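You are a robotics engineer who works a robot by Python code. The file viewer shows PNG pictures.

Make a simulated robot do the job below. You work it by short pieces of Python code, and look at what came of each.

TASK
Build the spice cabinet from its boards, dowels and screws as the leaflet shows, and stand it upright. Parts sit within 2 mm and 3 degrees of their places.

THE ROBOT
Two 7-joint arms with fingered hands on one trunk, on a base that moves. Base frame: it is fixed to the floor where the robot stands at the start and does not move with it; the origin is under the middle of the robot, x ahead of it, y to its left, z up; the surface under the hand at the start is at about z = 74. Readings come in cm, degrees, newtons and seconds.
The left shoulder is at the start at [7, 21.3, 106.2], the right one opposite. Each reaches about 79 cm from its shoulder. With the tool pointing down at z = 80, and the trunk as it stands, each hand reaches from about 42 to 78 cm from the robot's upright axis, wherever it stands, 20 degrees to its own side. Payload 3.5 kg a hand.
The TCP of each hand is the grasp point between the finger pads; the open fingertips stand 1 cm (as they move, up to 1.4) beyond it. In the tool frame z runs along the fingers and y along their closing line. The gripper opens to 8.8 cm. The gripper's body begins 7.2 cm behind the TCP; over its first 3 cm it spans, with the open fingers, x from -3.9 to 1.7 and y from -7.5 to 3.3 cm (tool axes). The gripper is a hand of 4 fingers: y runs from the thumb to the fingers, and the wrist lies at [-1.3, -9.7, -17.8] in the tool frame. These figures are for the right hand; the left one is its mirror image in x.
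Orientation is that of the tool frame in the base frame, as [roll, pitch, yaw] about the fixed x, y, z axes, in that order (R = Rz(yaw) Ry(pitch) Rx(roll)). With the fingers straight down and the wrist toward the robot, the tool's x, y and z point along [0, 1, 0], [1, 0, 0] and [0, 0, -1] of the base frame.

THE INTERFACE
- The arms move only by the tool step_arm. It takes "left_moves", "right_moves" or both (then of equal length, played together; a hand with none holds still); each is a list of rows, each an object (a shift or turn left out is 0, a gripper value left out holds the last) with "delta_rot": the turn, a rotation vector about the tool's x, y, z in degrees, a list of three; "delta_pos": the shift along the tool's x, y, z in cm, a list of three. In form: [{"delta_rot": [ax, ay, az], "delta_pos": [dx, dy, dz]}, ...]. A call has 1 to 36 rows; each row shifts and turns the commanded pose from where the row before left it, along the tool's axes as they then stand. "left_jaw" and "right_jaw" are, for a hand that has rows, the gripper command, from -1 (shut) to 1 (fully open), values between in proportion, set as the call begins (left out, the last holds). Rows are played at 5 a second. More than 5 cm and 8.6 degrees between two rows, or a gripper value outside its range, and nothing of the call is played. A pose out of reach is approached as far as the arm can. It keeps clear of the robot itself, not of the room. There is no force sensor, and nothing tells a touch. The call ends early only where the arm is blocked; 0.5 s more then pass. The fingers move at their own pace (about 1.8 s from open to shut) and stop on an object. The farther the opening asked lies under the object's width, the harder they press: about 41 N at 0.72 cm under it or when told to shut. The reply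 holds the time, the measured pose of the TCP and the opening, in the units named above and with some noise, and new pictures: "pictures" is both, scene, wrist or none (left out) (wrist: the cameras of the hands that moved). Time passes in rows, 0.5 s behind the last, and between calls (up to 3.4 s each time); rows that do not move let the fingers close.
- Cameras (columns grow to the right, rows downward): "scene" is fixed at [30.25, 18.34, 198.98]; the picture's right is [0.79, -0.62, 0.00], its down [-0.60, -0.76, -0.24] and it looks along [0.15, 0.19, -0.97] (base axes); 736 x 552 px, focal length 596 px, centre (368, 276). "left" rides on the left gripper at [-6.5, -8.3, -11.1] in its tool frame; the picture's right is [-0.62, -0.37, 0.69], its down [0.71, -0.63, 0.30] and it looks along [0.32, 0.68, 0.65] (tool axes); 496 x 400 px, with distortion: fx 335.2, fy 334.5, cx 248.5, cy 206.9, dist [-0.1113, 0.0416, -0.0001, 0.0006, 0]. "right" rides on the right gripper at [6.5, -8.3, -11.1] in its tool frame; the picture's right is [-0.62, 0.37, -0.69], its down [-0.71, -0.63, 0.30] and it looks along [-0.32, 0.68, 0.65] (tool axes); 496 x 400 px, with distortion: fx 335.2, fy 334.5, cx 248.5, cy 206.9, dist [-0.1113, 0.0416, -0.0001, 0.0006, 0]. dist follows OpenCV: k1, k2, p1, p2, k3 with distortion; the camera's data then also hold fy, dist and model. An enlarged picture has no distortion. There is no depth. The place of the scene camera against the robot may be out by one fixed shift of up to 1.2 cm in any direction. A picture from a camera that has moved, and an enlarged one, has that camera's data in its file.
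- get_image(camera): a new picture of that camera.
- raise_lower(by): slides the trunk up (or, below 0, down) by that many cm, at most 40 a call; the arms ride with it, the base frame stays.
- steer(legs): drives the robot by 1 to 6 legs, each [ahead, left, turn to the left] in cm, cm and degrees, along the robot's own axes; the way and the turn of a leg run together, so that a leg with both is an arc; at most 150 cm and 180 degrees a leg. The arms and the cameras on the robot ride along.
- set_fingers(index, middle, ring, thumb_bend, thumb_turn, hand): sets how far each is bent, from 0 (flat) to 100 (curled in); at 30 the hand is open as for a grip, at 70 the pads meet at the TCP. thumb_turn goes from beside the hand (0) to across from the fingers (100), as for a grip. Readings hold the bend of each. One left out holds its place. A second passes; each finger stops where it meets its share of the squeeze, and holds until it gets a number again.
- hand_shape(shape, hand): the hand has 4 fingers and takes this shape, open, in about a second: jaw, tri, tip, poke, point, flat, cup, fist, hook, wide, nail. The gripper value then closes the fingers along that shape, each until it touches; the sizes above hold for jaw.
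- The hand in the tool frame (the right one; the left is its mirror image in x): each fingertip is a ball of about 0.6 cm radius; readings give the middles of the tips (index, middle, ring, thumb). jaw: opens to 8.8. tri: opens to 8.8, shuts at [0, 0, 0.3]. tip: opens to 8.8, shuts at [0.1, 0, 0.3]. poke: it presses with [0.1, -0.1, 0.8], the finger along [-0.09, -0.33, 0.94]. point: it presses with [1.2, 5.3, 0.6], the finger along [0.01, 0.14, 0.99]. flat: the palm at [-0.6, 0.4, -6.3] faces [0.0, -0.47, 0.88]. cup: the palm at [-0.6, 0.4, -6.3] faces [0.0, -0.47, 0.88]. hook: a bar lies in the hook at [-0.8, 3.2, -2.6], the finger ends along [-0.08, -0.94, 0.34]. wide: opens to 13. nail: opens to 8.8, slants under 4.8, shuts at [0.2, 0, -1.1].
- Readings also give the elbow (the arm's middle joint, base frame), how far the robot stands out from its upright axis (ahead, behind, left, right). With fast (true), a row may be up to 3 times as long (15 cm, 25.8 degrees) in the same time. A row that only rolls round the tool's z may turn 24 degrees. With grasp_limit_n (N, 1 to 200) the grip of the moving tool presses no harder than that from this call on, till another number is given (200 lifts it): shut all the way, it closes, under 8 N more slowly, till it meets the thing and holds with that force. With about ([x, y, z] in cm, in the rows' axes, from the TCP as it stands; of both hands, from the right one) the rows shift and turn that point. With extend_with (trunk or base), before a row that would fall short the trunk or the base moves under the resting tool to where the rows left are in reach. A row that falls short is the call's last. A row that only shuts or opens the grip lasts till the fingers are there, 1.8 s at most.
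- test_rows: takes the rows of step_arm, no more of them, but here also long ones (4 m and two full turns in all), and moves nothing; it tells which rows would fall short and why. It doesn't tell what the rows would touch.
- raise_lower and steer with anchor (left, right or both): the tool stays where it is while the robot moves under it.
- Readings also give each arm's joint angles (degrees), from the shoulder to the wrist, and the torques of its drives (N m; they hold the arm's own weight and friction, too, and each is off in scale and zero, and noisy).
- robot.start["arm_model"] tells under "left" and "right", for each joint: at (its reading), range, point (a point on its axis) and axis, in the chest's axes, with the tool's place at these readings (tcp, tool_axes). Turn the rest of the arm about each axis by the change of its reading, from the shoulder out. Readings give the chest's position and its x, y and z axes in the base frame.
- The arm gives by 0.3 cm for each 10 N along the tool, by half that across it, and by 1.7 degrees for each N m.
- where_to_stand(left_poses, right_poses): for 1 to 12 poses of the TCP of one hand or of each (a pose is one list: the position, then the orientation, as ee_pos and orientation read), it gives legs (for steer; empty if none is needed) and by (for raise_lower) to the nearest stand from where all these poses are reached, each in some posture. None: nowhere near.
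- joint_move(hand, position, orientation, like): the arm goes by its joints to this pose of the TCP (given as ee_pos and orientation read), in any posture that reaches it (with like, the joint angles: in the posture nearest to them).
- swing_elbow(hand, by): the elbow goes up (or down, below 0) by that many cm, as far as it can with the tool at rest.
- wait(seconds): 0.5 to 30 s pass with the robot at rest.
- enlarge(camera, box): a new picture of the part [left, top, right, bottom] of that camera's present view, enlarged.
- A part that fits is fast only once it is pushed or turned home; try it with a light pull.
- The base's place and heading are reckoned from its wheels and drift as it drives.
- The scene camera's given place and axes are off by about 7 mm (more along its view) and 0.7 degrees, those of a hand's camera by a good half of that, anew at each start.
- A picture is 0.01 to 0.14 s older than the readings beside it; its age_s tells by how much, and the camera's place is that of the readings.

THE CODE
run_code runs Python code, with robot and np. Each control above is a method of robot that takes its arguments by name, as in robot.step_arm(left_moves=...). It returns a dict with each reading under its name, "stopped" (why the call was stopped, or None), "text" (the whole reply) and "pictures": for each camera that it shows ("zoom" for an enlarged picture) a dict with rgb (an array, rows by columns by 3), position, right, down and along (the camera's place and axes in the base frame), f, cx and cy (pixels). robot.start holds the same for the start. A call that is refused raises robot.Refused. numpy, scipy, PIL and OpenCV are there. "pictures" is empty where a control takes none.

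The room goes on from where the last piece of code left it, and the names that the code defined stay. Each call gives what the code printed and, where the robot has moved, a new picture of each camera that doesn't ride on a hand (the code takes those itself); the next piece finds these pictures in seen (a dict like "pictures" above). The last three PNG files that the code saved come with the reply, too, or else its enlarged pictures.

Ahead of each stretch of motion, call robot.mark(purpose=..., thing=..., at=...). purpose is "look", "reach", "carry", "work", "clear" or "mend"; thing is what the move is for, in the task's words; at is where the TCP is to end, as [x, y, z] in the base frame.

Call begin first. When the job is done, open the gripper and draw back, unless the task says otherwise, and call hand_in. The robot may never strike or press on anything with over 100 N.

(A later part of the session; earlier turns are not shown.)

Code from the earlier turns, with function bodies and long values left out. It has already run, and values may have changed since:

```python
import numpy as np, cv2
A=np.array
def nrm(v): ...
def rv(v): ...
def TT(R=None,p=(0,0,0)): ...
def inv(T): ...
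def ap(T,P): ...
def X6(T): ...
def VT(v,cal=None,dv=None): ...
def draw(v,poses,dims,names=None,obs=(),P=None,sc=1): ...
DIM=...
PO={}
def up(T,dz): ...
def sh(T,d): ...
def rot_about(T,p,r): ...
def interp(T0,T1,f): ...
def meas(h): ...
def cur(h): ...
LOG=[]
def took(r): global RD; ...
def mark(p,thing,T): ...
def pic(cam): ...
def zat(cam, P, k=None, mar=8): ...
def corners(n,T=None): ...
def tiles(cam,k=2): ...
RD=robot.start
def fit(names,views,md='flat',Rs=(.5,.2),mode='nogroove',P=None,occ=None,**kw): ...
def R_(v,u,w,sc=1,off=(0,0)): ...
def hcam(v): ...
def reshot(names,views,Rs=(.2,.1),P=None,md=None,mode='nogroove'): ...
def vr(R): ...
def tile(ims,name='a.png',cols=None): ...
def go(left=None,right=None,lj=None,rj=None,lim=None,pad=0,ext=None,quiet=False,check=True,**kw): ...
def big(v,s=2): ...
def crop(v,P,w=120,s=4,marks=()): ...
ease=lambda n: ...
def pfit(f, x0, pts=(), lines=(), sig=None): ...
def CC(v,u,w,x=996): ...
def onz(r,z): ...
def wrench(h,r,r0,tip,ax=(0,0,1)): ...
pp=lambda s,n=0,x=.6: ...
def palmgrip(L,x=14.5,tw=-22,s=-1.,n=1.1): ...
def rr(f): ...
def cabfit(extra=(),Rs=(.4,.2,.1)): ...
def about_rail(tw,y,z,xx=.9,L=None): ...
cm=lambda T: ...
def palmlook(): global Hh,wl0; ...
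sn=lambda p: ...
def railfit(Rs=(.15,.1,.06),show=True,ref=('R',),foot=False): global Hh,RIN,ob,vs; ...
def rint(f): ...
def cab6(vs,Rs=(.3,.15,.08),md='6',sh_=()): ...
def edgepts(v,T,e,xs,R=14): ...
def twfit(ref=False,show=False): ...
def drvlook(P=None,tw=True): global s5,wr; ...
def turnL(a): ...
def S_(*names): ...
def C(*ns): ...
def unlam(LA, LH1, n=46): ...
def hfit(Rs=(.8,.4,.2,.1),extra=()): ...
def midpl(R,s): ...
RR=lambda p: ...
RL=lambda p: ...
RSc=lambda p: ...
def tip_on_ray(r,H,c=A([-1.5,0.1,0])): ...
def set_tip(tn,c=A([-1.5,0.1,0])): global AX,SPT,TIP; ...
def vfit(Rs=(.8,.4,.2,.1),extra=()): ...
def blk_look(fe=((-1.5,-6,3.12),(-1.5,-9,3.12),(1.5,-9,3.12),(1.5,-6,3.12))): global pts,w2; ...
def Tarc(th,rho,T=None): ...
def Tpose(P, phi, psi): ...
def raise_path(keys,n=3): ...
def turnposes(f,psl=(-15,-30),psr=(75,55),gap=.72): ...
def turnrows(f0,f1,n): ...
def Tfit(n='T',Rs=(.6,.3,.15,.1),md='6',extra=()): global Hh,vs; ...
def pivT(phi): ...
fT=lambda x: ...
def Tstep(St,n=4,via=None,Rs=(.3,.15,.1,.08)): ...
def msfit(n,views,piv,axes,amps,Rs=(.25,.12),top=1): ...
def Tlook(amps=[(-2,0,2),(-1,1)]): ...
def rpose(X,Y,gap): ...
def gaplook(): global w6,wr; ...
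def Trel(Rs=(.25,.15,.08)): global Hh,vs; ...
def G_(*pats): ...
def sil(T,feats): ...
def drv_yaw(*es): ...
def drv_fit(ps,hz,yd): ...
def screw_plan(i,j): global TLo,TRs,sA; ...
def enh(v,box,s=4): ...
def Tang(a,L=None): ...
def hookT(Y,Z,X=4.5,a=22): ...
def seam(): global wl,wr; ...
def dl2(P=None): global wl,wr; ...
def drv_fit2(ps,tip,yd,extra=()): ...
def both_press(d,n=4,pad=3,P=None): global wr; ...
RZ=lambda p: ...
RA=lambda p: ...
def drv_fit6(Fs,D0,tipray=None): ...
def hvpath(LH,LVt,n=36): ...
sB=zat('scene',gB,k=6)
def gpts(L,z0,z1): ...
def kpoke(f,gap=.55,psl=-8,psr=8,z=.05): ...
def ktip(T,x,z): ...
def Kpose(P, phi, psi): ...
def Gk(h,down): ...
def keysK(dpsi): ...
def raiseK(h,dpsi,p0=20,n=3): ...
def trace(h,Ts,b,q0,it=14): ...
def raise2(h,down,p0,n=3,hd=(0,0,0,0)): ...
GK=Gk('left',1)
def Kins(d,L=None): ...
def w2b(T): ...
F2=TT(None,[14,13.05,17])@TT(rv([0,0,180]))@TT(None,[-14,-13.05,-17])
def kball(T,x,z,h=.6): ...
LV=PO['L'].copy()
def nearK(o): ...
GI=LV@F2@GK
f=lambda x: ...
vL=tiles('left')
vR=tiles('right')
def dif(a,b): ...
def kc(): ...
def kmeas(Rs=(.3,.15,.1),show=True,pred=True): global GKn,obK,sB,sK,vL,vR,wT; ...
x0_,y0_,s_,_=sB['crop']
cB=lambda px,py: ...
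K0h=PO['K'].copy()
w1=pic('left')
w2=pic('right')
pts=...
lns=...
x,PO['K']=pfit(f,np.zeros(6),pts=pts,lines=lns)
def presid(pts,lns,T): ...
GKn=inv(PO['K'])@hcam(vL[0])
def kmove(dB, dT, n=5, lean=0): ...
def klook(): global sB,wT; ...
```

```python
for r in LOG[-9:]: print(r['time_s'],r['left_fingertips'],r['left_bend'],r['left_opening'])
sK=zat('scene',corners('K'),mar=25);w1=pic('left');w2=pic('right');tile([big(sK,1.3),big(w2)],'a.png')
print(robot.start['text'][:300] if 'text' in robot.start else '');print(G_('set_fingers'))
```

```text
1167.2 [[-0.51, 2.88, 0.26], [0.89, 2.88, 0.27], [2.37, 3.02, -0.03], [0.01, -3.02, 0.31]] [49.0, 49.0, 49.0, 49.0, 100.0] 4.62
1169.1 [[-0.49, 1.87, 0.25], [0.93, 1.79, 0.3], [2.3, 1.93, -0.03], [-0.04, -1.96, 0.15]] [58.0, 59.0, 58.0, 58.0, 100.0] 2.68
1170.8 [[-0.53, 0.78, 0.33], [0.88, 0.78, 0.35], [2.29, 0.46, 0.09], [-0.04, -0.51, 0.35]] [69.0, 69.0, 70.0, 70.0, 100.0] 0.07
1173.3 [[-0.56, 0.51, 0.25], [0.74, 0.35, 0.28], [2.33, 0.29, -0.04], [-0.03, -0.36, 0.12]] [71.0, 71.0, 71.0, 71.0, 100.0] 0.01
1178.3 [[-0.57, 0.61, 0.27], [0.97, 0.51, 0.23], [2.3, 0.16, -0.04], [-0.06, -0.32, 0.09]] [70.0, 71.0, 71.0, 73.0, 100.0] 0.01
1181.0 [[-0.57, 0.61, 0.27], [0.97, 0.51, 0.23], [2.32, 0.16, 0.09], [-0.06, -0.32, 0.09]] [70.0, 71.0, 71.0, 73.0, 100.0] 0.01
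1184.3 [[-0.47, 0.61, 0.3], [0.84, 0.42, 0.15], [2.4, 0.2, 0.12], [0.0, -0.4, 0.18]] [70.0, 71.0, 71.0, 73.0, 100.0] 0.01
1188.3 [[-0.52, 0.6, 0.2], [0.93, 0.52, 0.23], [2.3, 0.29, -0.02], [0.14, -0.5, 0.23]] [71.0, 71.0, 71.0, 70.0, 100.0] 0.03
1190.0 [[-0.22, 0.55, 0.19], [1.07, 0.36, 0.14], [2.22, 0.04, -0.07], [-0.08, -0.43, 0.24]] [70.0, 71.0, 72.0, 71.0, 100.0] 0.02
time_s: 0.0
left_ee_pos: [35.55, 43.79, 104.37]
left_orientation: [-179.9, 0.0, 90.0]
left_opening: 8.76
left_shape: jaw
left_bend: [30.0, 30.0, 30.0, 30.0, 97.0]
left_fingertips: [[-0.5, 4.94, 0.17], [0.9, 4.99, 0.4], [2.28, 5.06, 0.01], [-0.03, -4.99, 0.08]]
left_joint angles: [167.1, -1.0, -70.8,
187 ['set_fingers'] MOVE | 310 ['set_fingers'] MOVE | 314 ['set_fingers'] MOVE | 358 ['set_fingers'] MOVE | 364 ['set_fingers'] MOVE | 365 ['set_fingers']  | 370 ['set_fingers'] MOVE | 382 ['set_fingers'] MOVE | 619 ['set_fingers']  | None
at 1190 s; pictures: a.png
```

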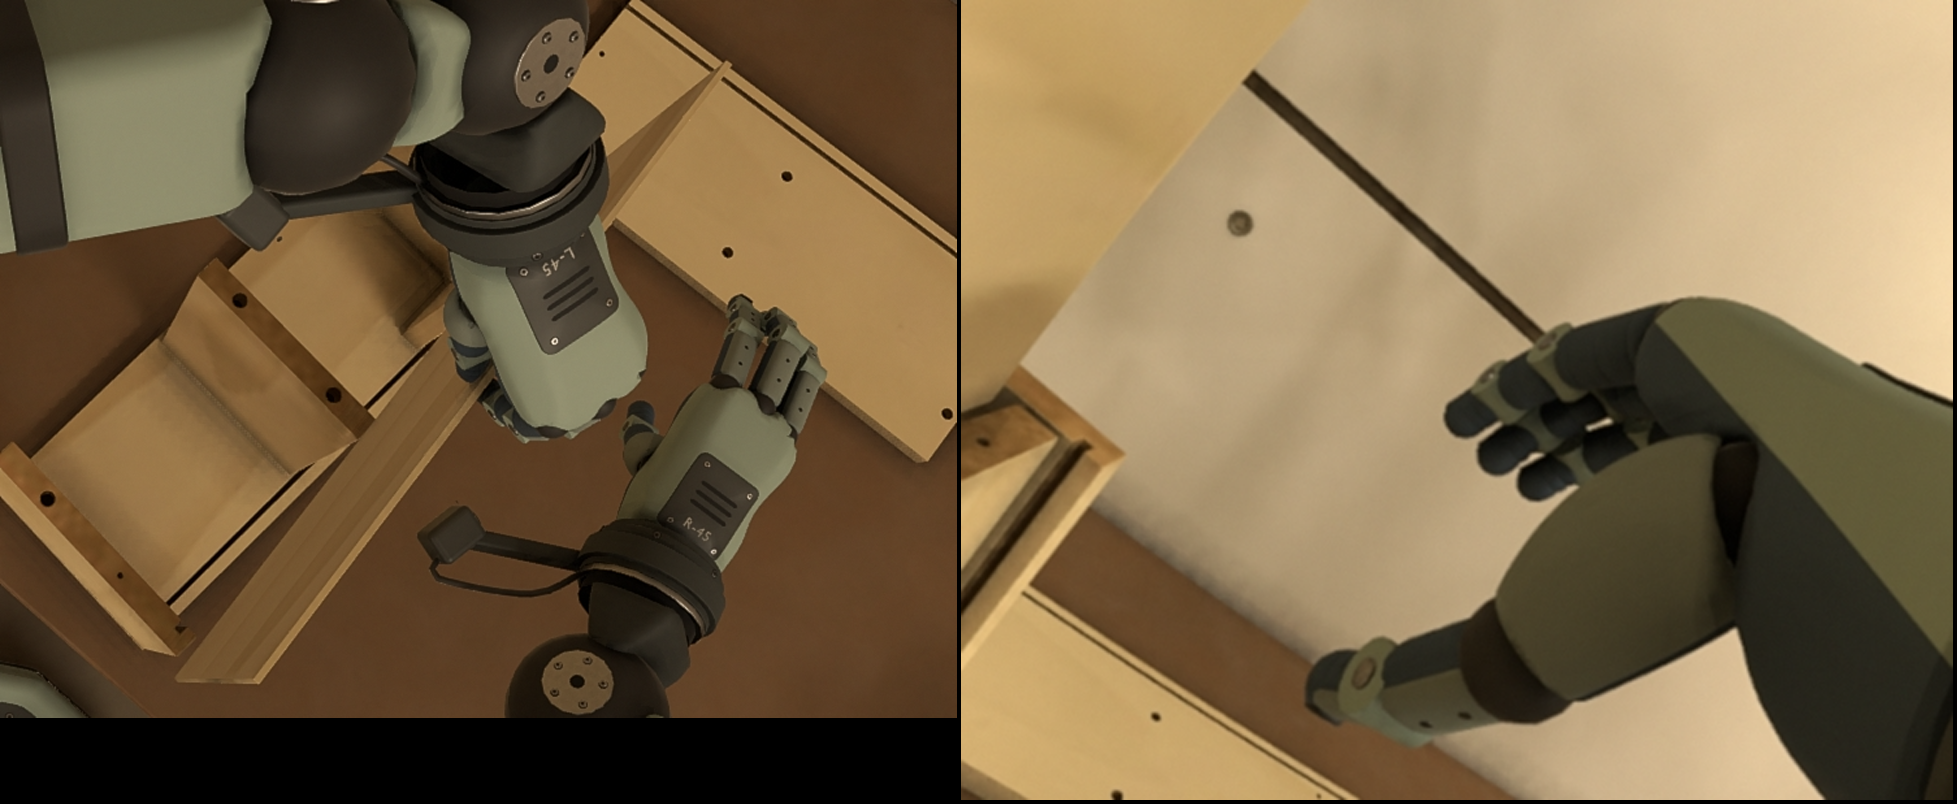

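```python
T=sh(cur('left'),LV[:3,:3]@[0,-1.0,0]);mark('mend','back panel (skewed in the pinch)',T)
go(left=A([interp(cur('left'),T,f_) for f_ in ease(4)]));print(RD['left_fingertips'],RD['left_bend'])
sK0=zat('scene',corners('K'),mar=25)
took(robot.set_fingers(ring=55,hand='left'));print(RD['left_fingertips'],RD['left_bend'],RD['left_shape'])
sK=zat('scene',corners('K'),mar=25);w1=pic('left');w2=pic('right');tile([big(sK0,1.3),big(sK,1.3)],'a.png');tile([big(w1),big(w2)],'b.png')
```

```text
left t 1191 p [ 53.06   5.13 126.05] dp [-0.01  0.    0.2 ] dr [-0.22 -0.19  0.03] open 0.01 q [137, 22, 53, 83, 26, -66, -98] elb [ 32.  31. 147.]
[[-0.22, 0.55, 0.19], [0.91, 0.36, 0.26], [2.29, 0.0, -0.07], [-0.08, -0.43, 0.24]] [70.0, 71.0, 72.0, 70.0, 100.0]
[[-0.26, 0.61, 0.24], [1.03, 0.72, 0.34], [2.24, 1.5, 0.12], [0.28, -0.33, 0.26]] [70.0, 69.0, 61.0, 70.0, 100.0] fingers
at 1192 s; pictures: scene, a.png, b.png
```

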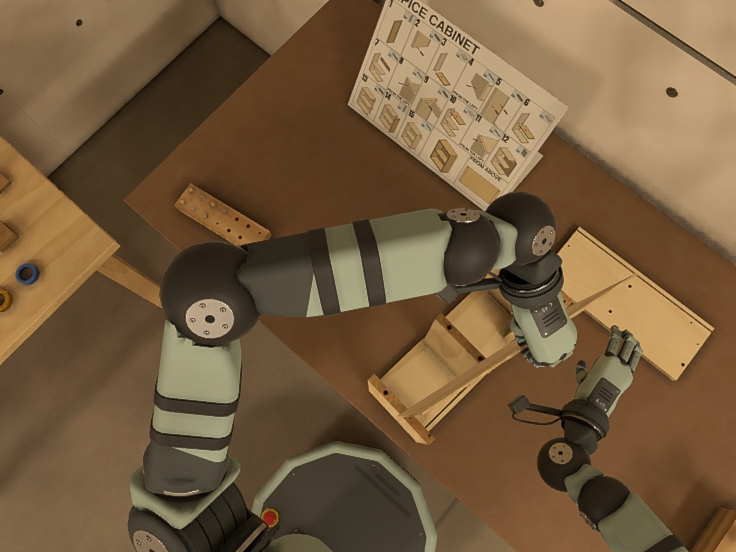

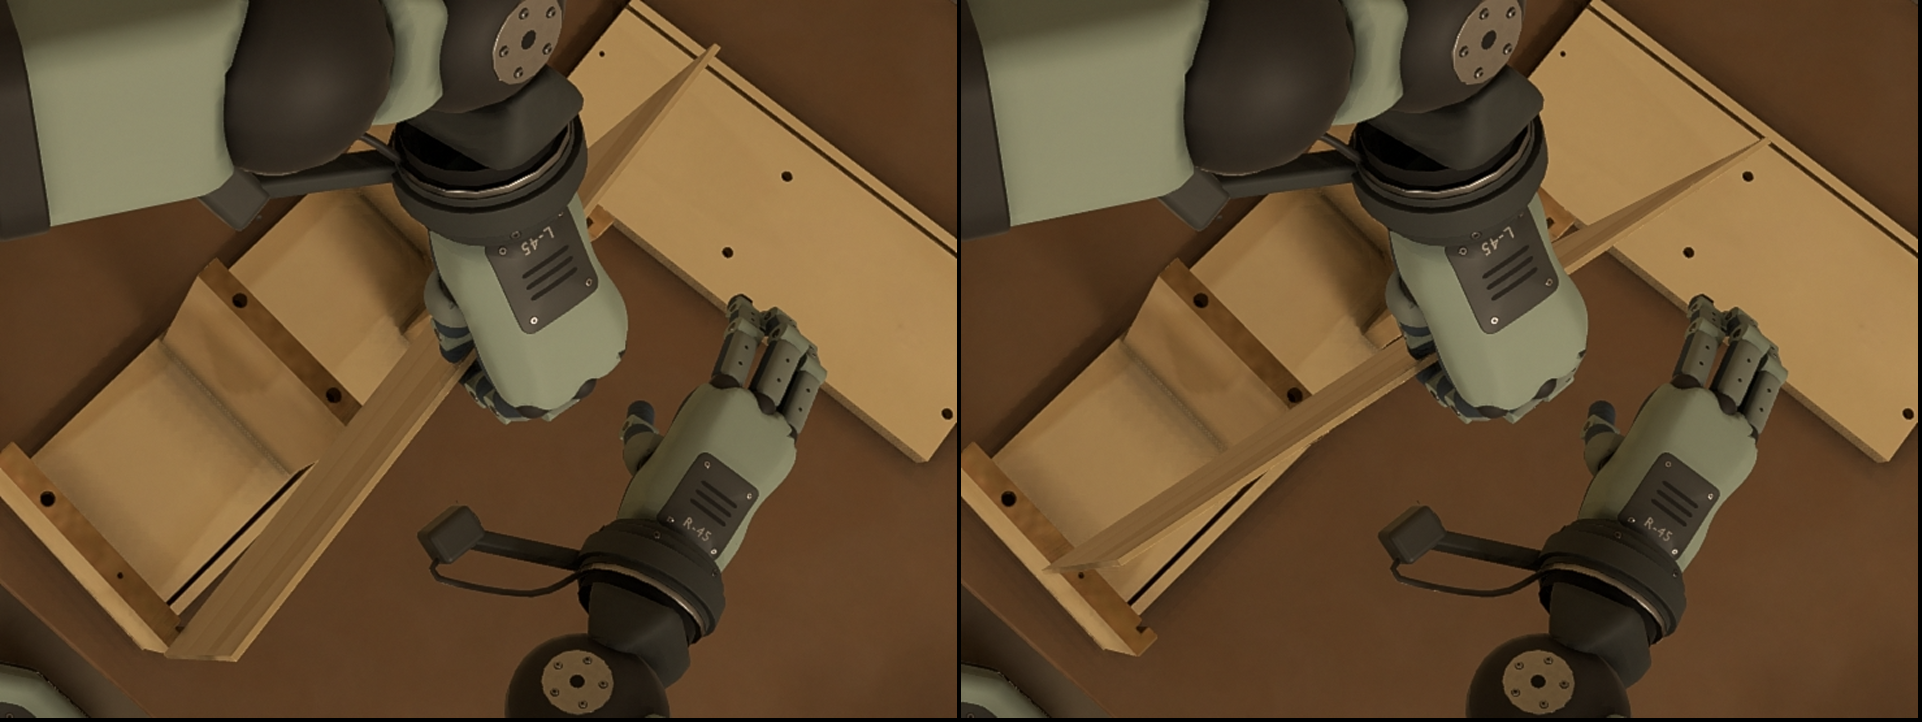

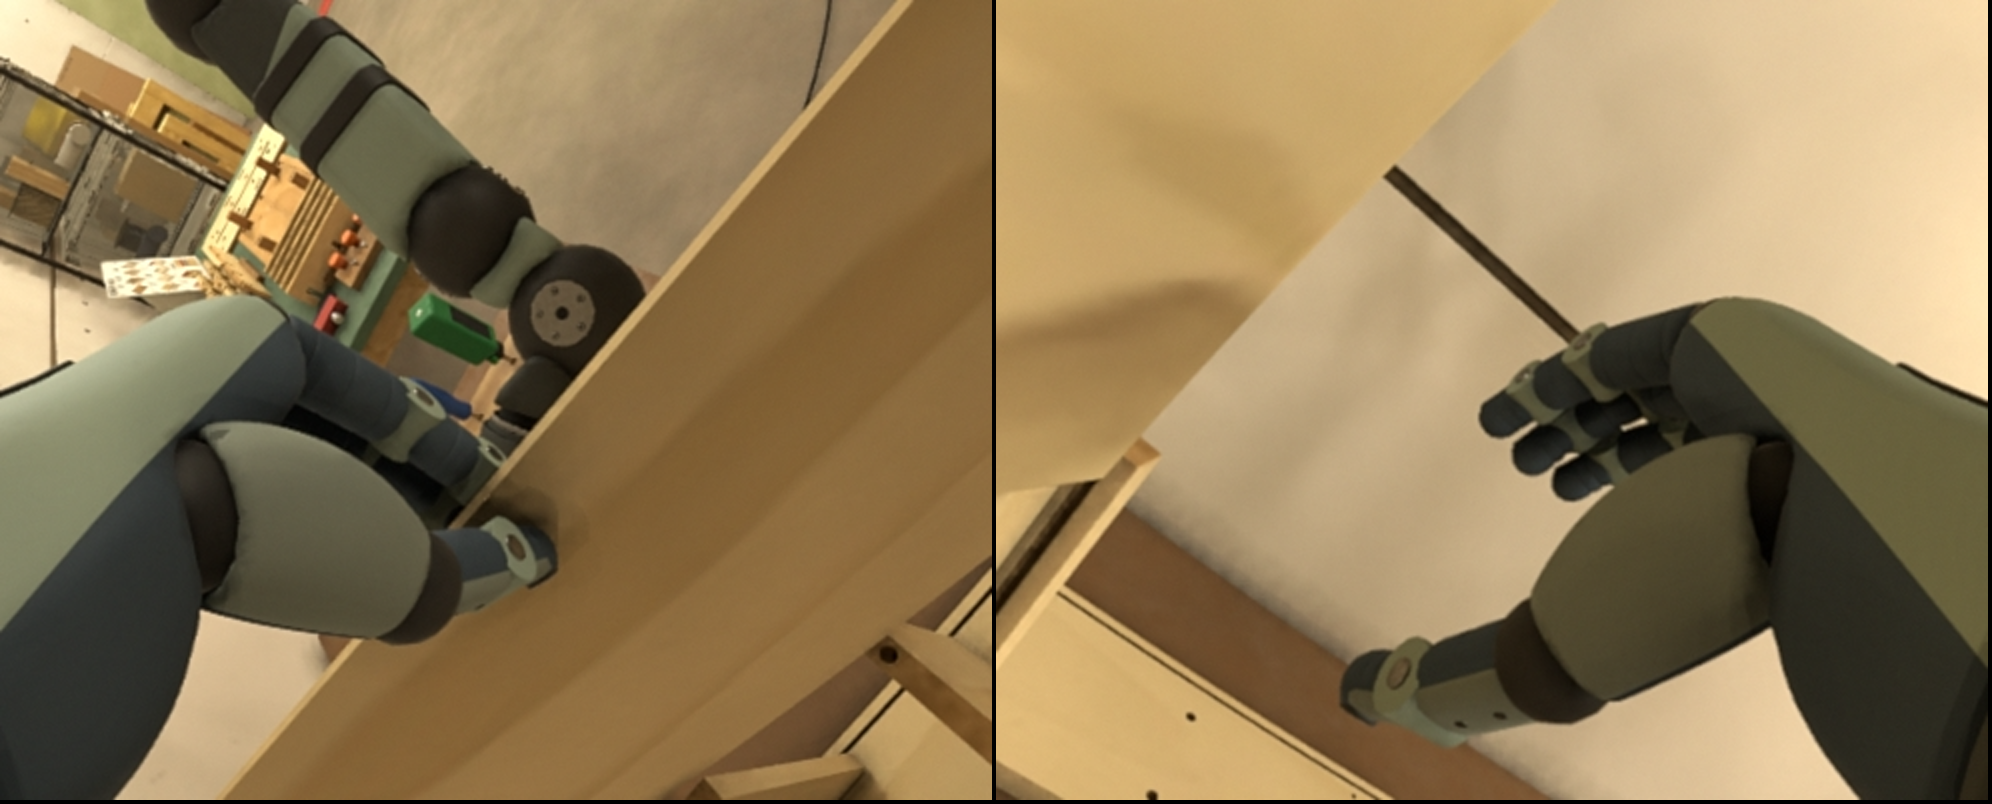

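```python
sKb=sK;w2p=w2
sK=zat('scene',corners('K'),mar=25);w1=pic('left');w2=pic('right');tile([big(sK,1.3),big(w2)],'a.png');tile([big(w1),dif(w2,w2p)],'b.png')
```

```text
at 1192 s; pictures: a.png, b.png
```

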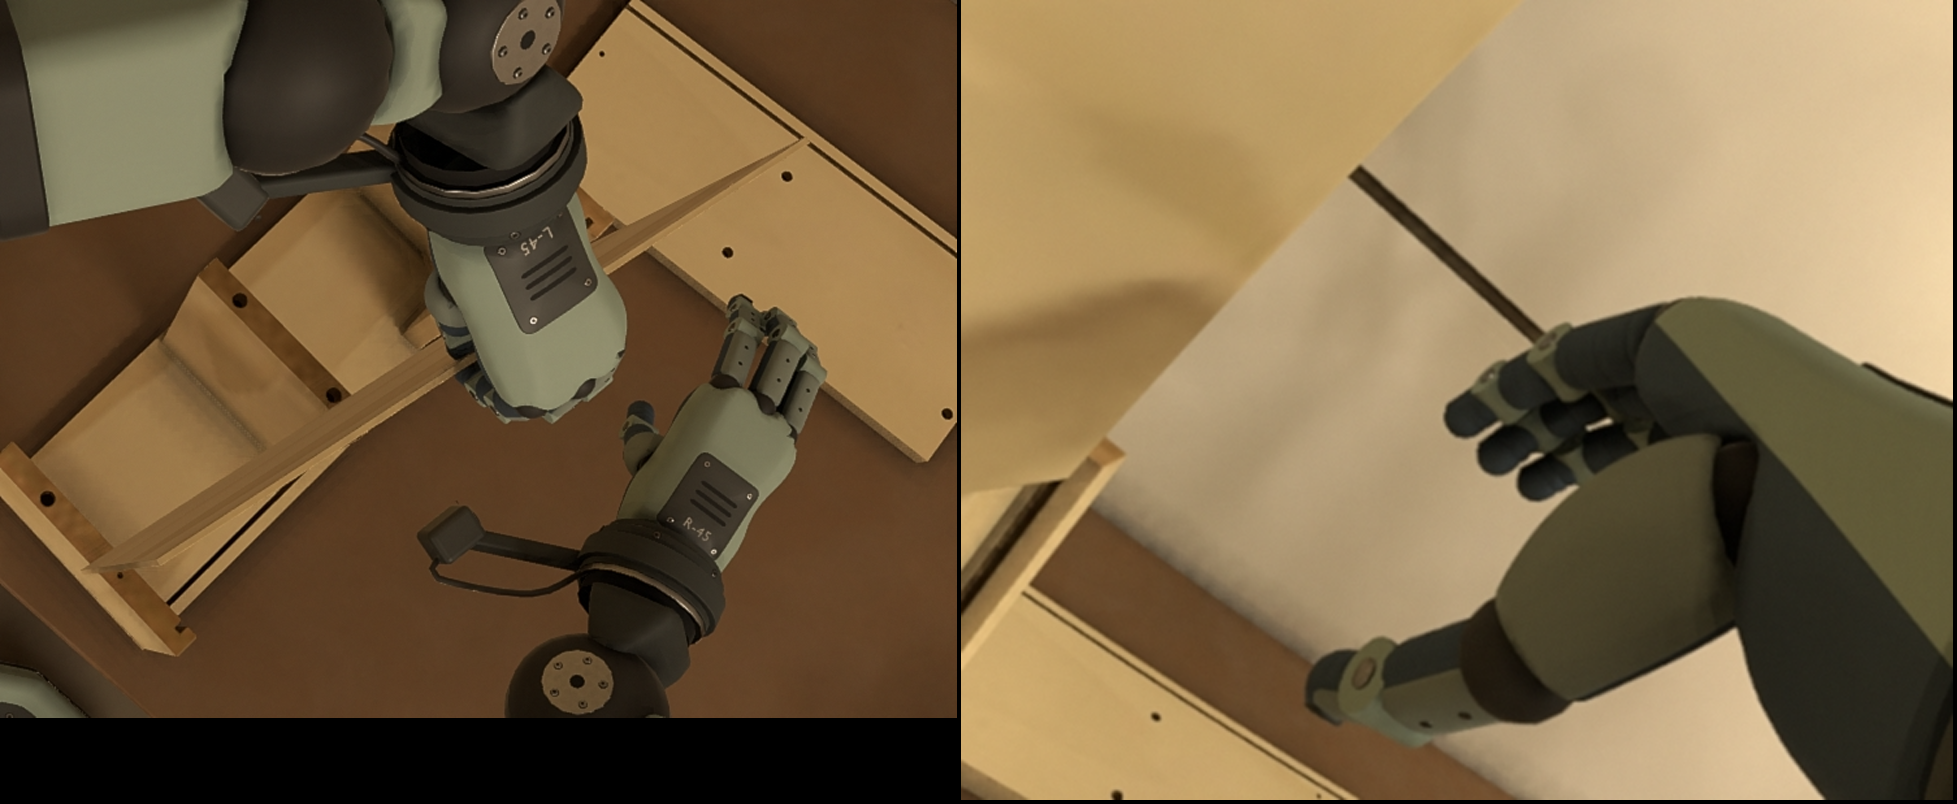

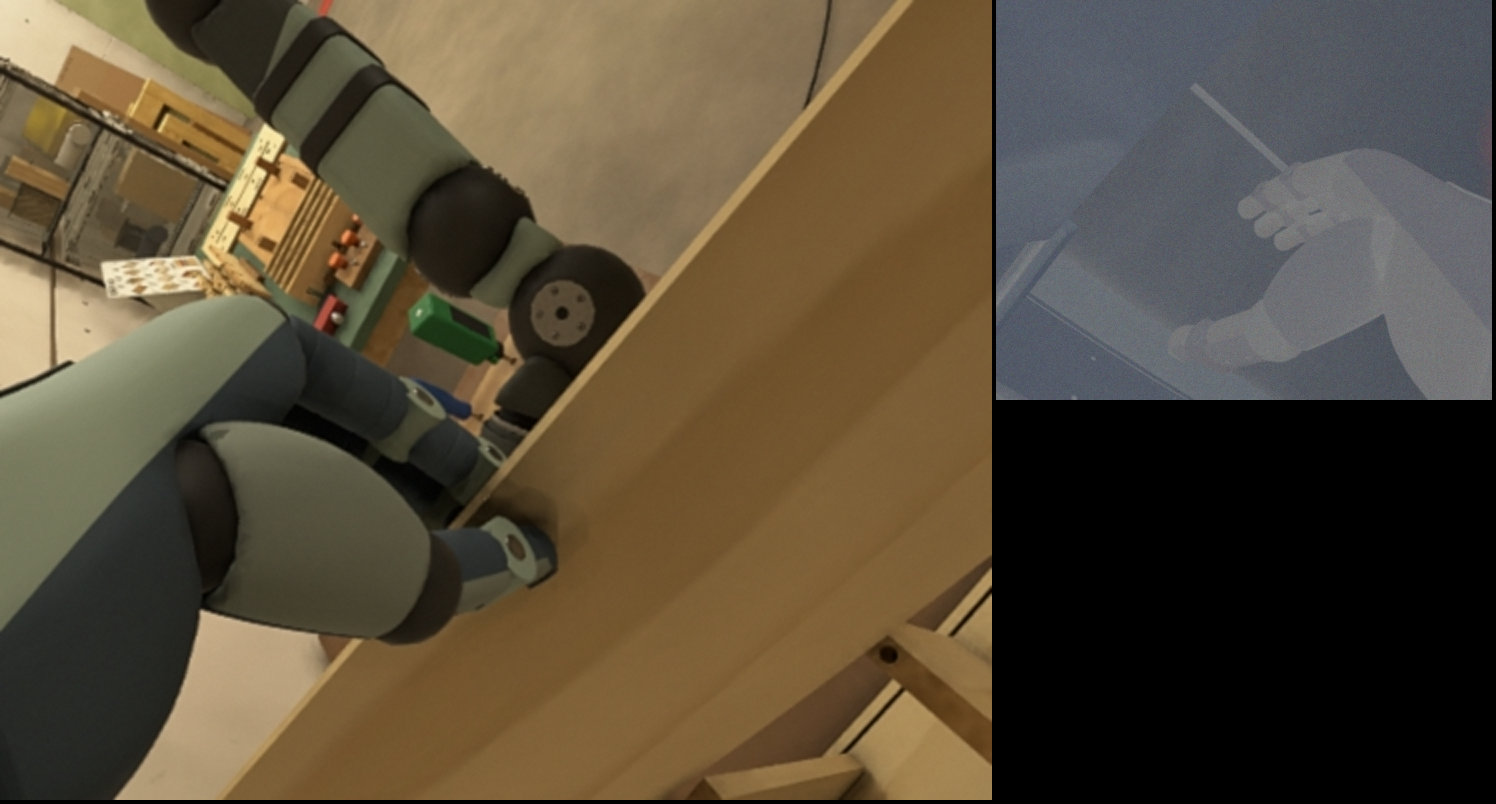

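```python
K0h=meas('left')@inv(GKn);pv=ap(K0h,[2.8,13.05,16.7])
pts=[(sK,1.3,(806,140),[1,13.05,33]),(sK,1.3,(157,566),[1,13.05,1]),(sK,1.3,(84,570),[27,13.2,1]),(w2,2,(134,450),[27,12.9,33])]
lns=[(w1,2,(912,0),[1,13.2,1],[1,13.2,33]),(w1,2,(228,798),[1,13.2,1],[1,13.2,33]),(w1,2,(990,556),[27,13.2,1],[27,13.2,33]),(w1,2,(700,778),[27,13.2,1],[27,13.2,33]),(w2,2,(559,0),[1,12.9,33],[27,12.9,33]),(w2,2,(0,494),[27,12.9,1],[27,12.9,33])]
x,PO['K']=pfit(f,np.zeros(6),pts=pts,lines=lns);kc();presid(pts,lns,PO['K'])
GKn=inv(PO['K'])@hcam(w1);print(X6(inv(GK)@GKn).round(2),ap(GKn,A(RD['left_fingertips'])).round(2))
```

```text
[ -0.56  -0.03  -0.05   4.26   3.14 -10.21] res 0.4
low B [28.07  7.72 -0.26] low T [27.02 13.65 31.17] top B [54.02  9.16  0.34] top T [52.97 15.1  31.76]
[1, 13.05, 33] [ 0.08 -0.1   0.17]
[1, 13.05, 1] [-0.01 -0.01 -0.15]
[27, 13.2, 1] [0.01 0.01 0.23]
[27, 12.9, 33] [-0.4   0.   -0.22]
[1, 13.2, 1] [1, 13.2, 33] -0.06 [ 0.68  0.73 -0.11]
[1, 13.2, 1] [1, 13.2, 33] 0.26 [ 0.66  0.74 -0.12]
[27, 13.2, 1] [27, 13.2, 33] 0.06 [ 0.2   0.96 -0.18]
[27, 13.2, 1] [27, 13.2, 33] 0.14 [ 0.2   0.96 -0.18]
[1, 12.9, 33] [27, 12.9, 33] 0.05 [ 0.06 -0.97 -0.22]
[27, 12.9, 1] [27, 12.9, 33] -0.25 [-0.61  0.77 -0.17]
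[-0.13 -0.27  0.02 -2.92  1.96 -4.89] [[ 2.73 12.7  16.19]
 [ 2.78 12.61 17.49]
 [ 2.49 11.86 18.7 ]
 [ 2.78 13.65 16.72]]
at 1192 s; pictures: none, as the robot has not moved
```

```python
def ktarget(xB,xT,y=13.05,yT=None,z=17.,lean=0):
    yT=y if yT is None else yT
    R=rv(np.degrees([-(yT-y)/32,(xT-xB)/32,0])+[0,0,lean])
    return LV@TT(None,[(xB+xT)/2,(y+yT)/2,z])@TT(R)@TT(None,[-1,-13.05,-17])@F2
def kto(Tk,n=6):
    M=Tk@inv(PO['K']);T=M@cur('left');print('hand moves',(LV[:3,:3].T@(T[:3,3]-cur('left')[:3,3])).round(2),(LV[:3,:3].T@vr(M[:3,:3])).round(2))
    go(left=A([interp(cur('left'),T,f_) for f_ in ease(n)]));PO['K']=Tk;print(RD['left_fingertips'],RD['left_bend'])
vL=tiles('left');vR=tiles('right');reshot(['T','Ra','S','R','L'],vL+vR,mode='sil',Rs=(.3,.2,.1))
pts[3]=(w2,2,(112,468),[27,12.9,33]);x,PO['K']=pfit(f,x,pts=pts[:3],lines=lns);kc();presid(pts,lns,PO['K'])
mark('work','back panel (into the grooves)',up(GI,24))
kto(ktarget(28.2,27.5),n=9)
klook();sK=zat('scene',corners('K'),mar=25);w1=pic('left');w2=pic('right');tile([draw(sK,PO,DIM,['K'],sc=1.3),big(draw(w2,PO,DIM,['K']))],'a.png')
```

```text
edges 601 med 0.017 p90 0.067 | pts 2 med 0.007 max 0.017
[ -0.44  -0.14  -0.38   4.72   4.08 -10.23] res 0.1
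low B [28.04  7.63 -0.52] low T [26.42 13.56 30.89] top B [53.96  9.28  0.51] top T [52.35 15.2  31.91]
[1, 13.05, 33] [ 0.01 -0.06  0.03]
[1, 13.05, 1] [0.   0.1  0.01]
[27, 13.2, 1] [-0.   -0.07 -0.03]
[27, 12.9, 33] [-0.31 -0.03 -0.19]
[1, 13.2, 1] [1, 13.2, 33] -0.07 [ 0.68  0.73 -0.1 ]
[1, 13.2, 1] [1, 13.2, 33] 0.04 [ 0.67  0.74 -0.1 ]
[27, 13.2, 1] [27, 13.2, 33] -0.0 [ 0.2   0.97 -0.17]
[27, 13.2, 1] [27, 13.2, 33] 0.06 [ 0.2   0.97 -0.17]
[1, 12.9, 33] [27, 12.9, 33] 0.03 [ 0.07 -0.97 -0.22]
[27, 12.9, 1] [27, 12.9, 33] 0.02 [-0.62  0.77 -0.18]
hand moves [0.65 1.   1.31] [10.8   1.35 -3.29]
left t 1194 p [ 54.27   3.95 126.69] dp [-0.   -0.05  0.19] dr [-0.   -0.15 -0.  ] open 0.01 q [136, 26, 57, 86, 26, -57, -90] elb [ 32.  32. 147.]
[[-0.26, 0.61, 0.24], [0.98, 0.75, 0.32], [2.34, 1.8, 0.21], [0.28, -0.33, 0.26]] [70.0, 69.0, 58.0, 70.0, 100.0]
at 1194 s; pictures: scene, b.png, a.png
```

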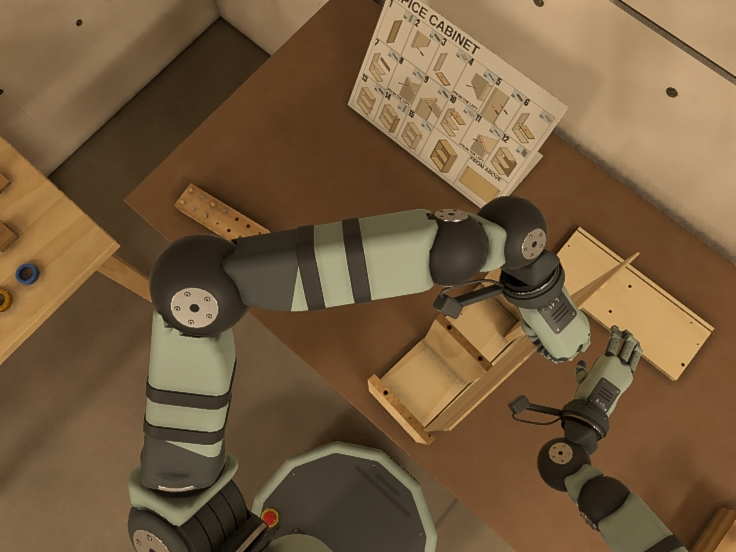

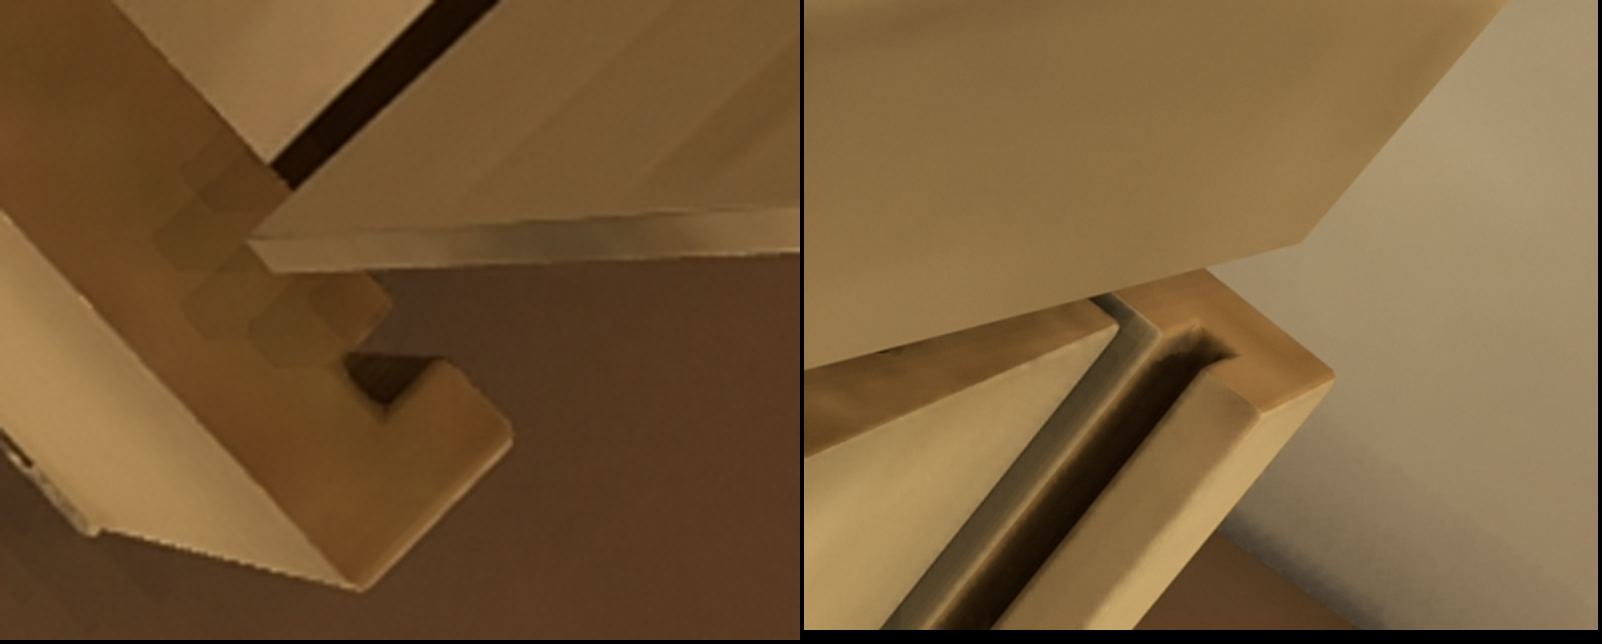

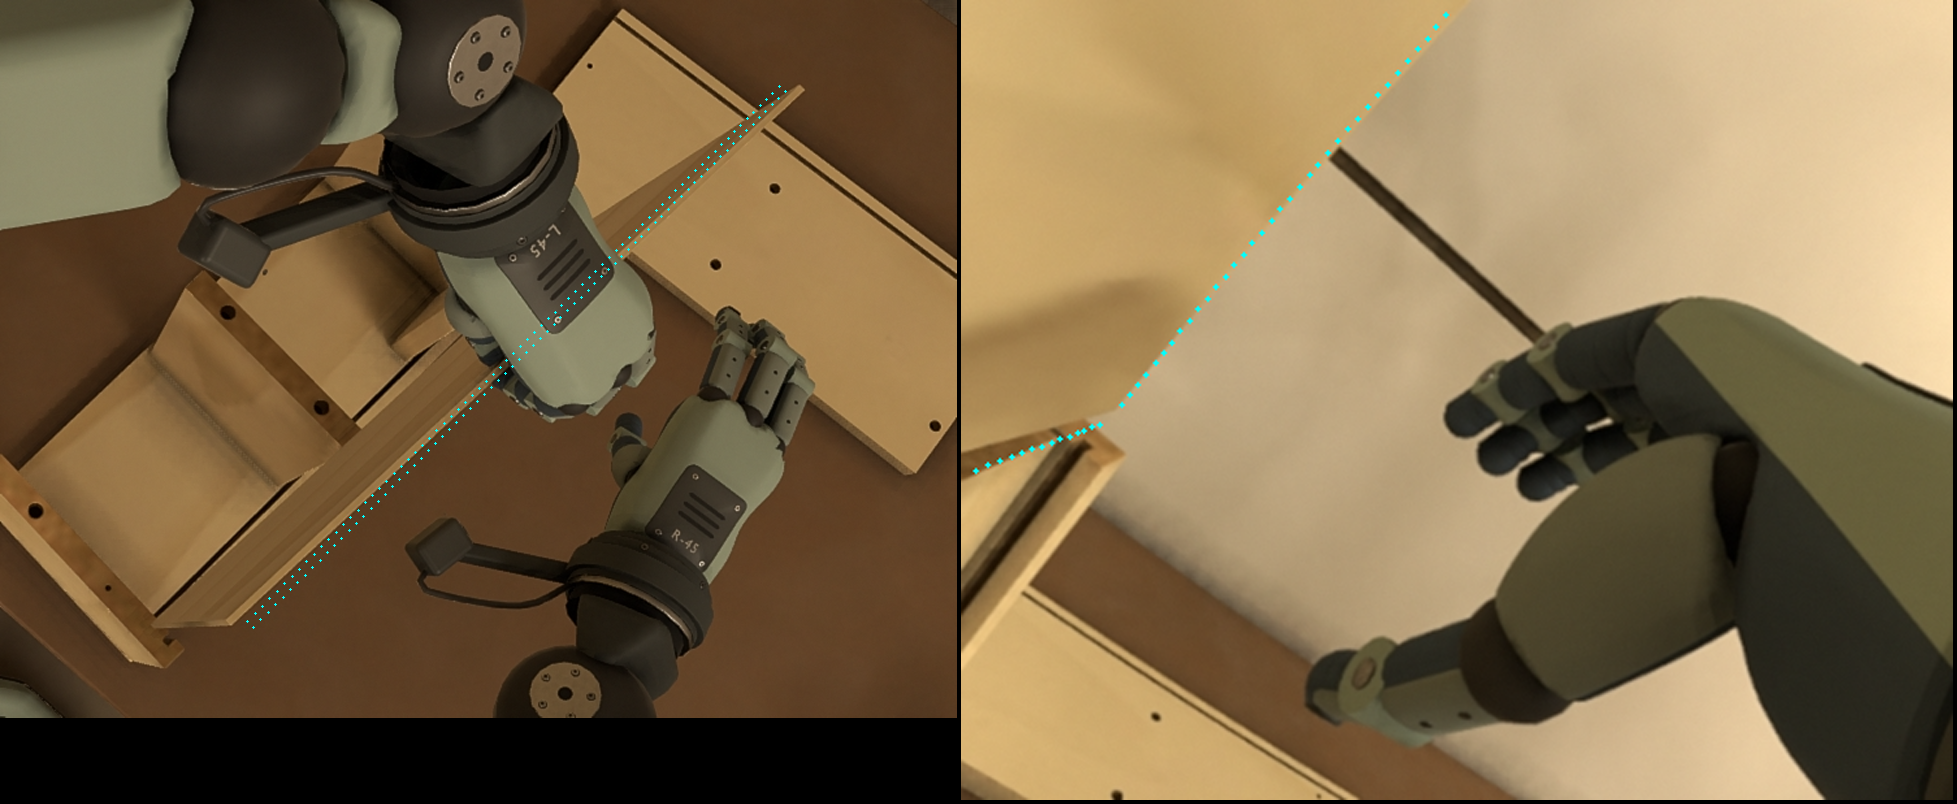

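```python
def kpick(b1,b2,t,ts,tb,top=None,lines=(),shot=True):
    global K0h,pv,GKn
    if shot: reshot(['T','Ra','R'],tiles('right')+[wT],mode='sil',Rs=(.2,.1))
    x0_,y0_,s_,_=sB['crop'];cB=lambda p:((x0_*s_+p[0]),(y0_*s_+p[1]))
    K0h=PO['K'].copy();pv=ap(K0h,[2.8,13.05,16.7]);o=lambda p:(p[0]-804,p[1])
    pts=[(sB,4,cB(b),[27,y,1]) for b,y in((b1,13.2),(b2,12.9)) if b]*3+([(wT,1.6,o(t),[27,12.9,33])]*3 if t else [])
    if top: pts+=[(sK,1.3,top[0],[1,13.05,1]),(sK,1.3,top[1],[1,13.05,33])]
    lns=[(wT,1.6,o(ts),[1,12.9,33],[27,12.9,33]),(wT,1.6,o(tb),[27,12.9,1],[27,12.9,33])]+list(lines)
    x,PO['K']=pfit(f,np.zeros(6),pts=pts,lines=lns,sig=[.6,.6,.6,6,6,6]);presid(pts[:2]+pts[6:7]+pts[9:],lns,PO['K']);GKn=inv(PO['K'])@meas('left');return kc()
c=kpick((246,240),(273,272),(1302,242),(1506,0),(804,369),top=[(232,622),(802,88)])
tile([big(draw(w1,PO,DIM,['K','S']))],'a.png')
```

```text
edges 405 med 0.013 p90 0.053 | pts 2 med 0.007 max 0.015
[ 0.01  0.06  0.39  1.23 -0.02 -1.98] res 0.12
[27, 13.2, 1] [-0.   -0.02  0.  ]
[27, 12.9, 1] [0.   0.02 0.  ]
[27, 12.9, 33] [-0.02 -0.01 -0.01]
[1, 13.05, 1] [-0.01 -0.01 -0.11]
[1, 13.05, 33] [0.07 0.01 0.12]
[1, 12.9, 33] [27, 12.9, 33] -0.02 [ 0.03 -0.97 -0.25]
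[27, 12.9, 1] [27, 12.9, 33] 0.02 [-0.56  0.83 -0.04]
low B [28.63 11.92  0.98] low T [27.86 13.01 32.95] top B [54.61 12.49  1.59] top T [53.84 13.58 33.56]
at 1194 s; pictures: a.png
```

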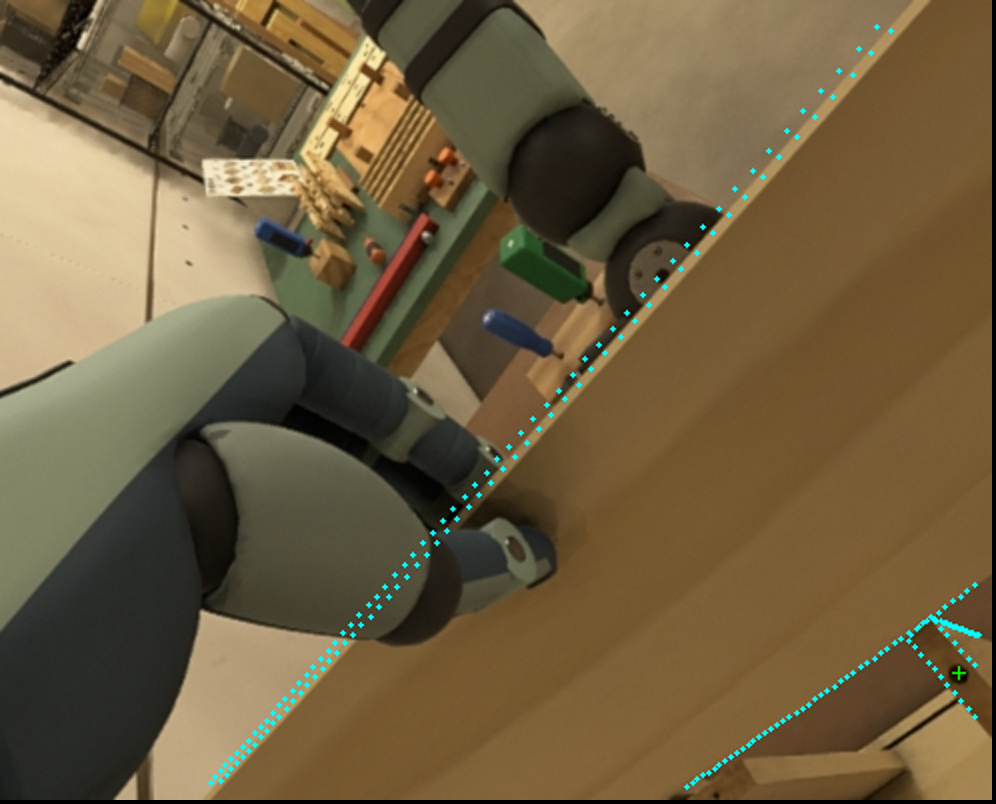

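```python
kto(ktarget(27.65,26.9,z=17.0,lean=1.25),n=7)
klook()
```

```text
hand moves [-0.97  0.6   0.03] [1.96 0.04 0.03]
left t 1196 p [ 54.18   3.31 125.66] dp [-0.05 -0.09  0.13] dr [-0.01  0.09 -0.17] open 0.01 q [136, 26, 57, 88, 26, -54, -88] elb [ 33.  32. 146.]
[[-0.26, 0.61, 0.24], [0.98, 0.75, 0.32], [2.34, 1.8, 0.21], [0.28, -0.33, 0.26]] [70.0, 69.0, 58.0, 70.0, 100.0]
at 1196 s; pictures: scene, b.png
```

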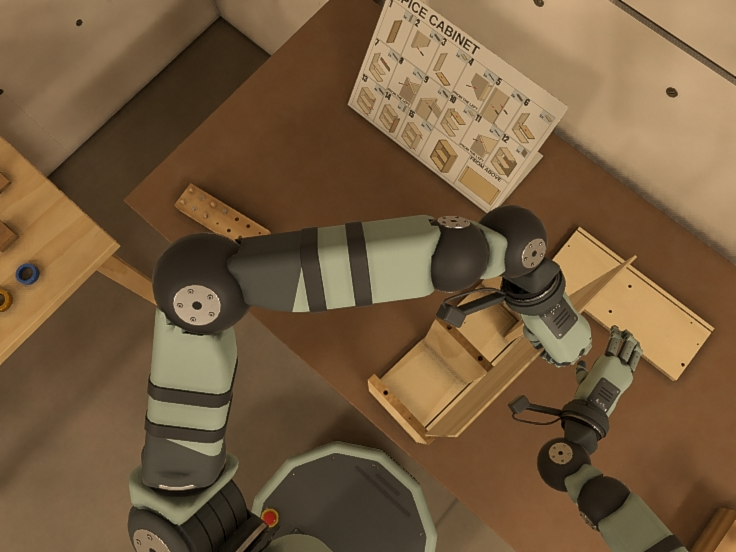

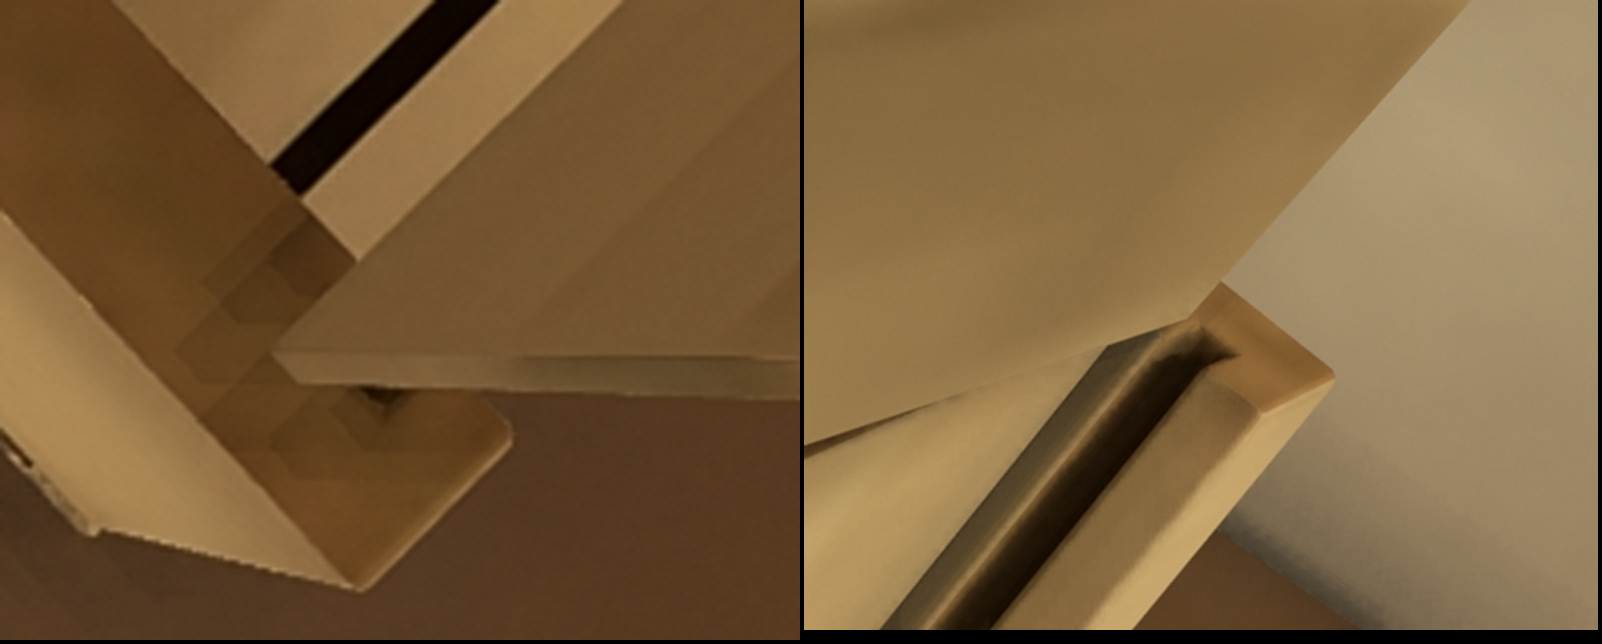

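```python
sK=zat('scene',corners('K'),mar=25);tile([big(sK,1.3)],'a.png')
c=kpick((273,353),(298,382),(1191,317),(1471,0),(804,445))
```

```text
edges 380 med 0.013 p90 0.053 | pts 2 med 0.007 max 0.016
[-0.03  0.11  0.05  0.73  0.69 -0.36] res 0.03
[27, 13.2, 1] [-0.   -0.03 -0.  ]
[27, 12.9, 1] [0.   0.03 0.  ]
[27, 12.9, 33] [ 0. -0. -0.]
[1, 12.9, 33] [27, 12.9, 33] -0.0 [ 0.04 -0.97 -0.26]
[27, 12.9, 1] [27, 12.9, 33] 0.01 [-0.5   0.86 -0.02]
low B [27.93 12.57  0.65] low T [26.75 12.75 32.63] top B [53.9  13.44  1.6 ] top T [52.72 13.62 33.58]
at 1196 s; pictures: a.png
```

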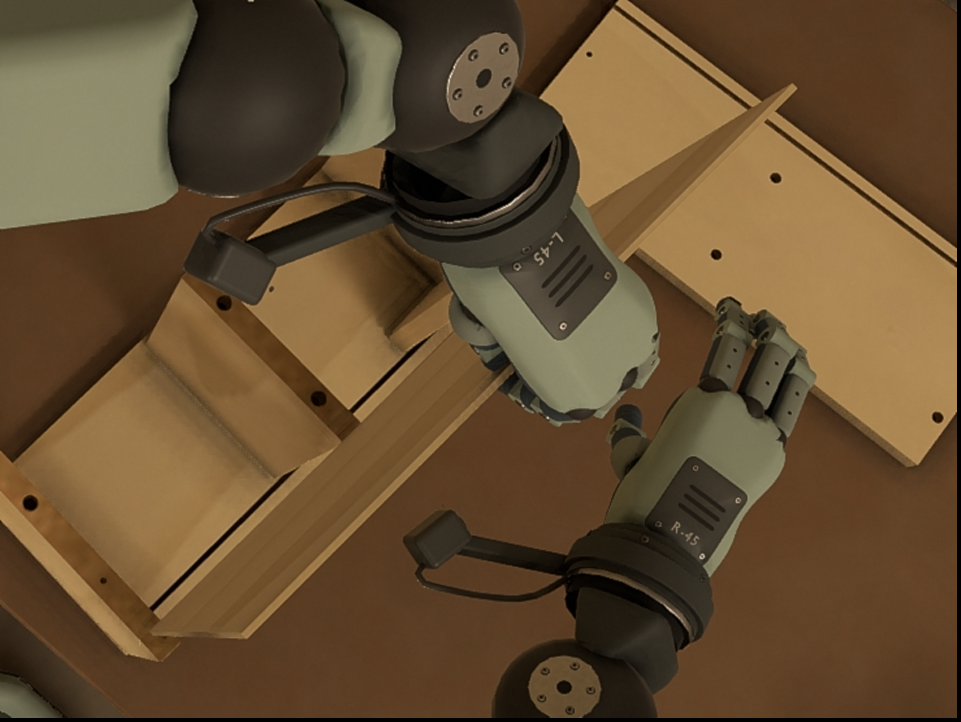

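```python
c=kpick((273,353),(298,382),(1191,317),(1471,0),(804,445),top=[(246,635),(795,87)],shot=False)
def kshift(d,n=4,yaw=0):
    T=sh(cur('left'),LV[:3,:3]@A(d,float));pv_=T[:3,3].copy();T=rot_about(T,pv_,[0,0,yaw]);M=T@inv(cur('left'))
    go(left=A([interp(cur('left'),T,f_) for f_ in ease(n)]));PO['K']=M@PO['K'];klook()
kshift([.05,13.05-(c[0,1]+c[1,1])/2,1.0-c[0,2]],n=5,yaw=np.degrees((c[1,1]-c[0,1])/32))
```

```text
[ 0.01 -0.09 -0.01  0.23  0.02 -0.01] res 0.12
[27, 13.2, 1] [-0.   -0.03 -0.  ]
[27, 12.9, 1] [0.   0.03 0.  ]
[27, 12.9, 33] [-0.02 -0.   -0.01]
[1, 13.05, 1] [-0.01  0.02 -0.1 ]
[1, 13.05, 33] [ 0.06 -0.02  0.12]
[1, 12.9, 33] [27, 12.9, 33] -0.02 [ 0.05 -0.97 -0.26]
[27, 12.9, 1] [27, 12.9, 33] 0.01 [-0.5   0.86 -0.02]
low B [27.93 12.57  0.65] low T [26.73 12.75 32.63] top B [53.89 13.54  1.62] top T [52.69 13.72 33.6 ]
left t 1197 p [ 54.51   2.9  125.65] dp [-0.03 -0.07  0.07] dr [-0.01  0.19 -0.09] open 0.01 q [135, 25, 58, 86, 26, -53, -87] elb [ 33.  32. 146.]
at 1197 s; pictures: scene, b.png
```

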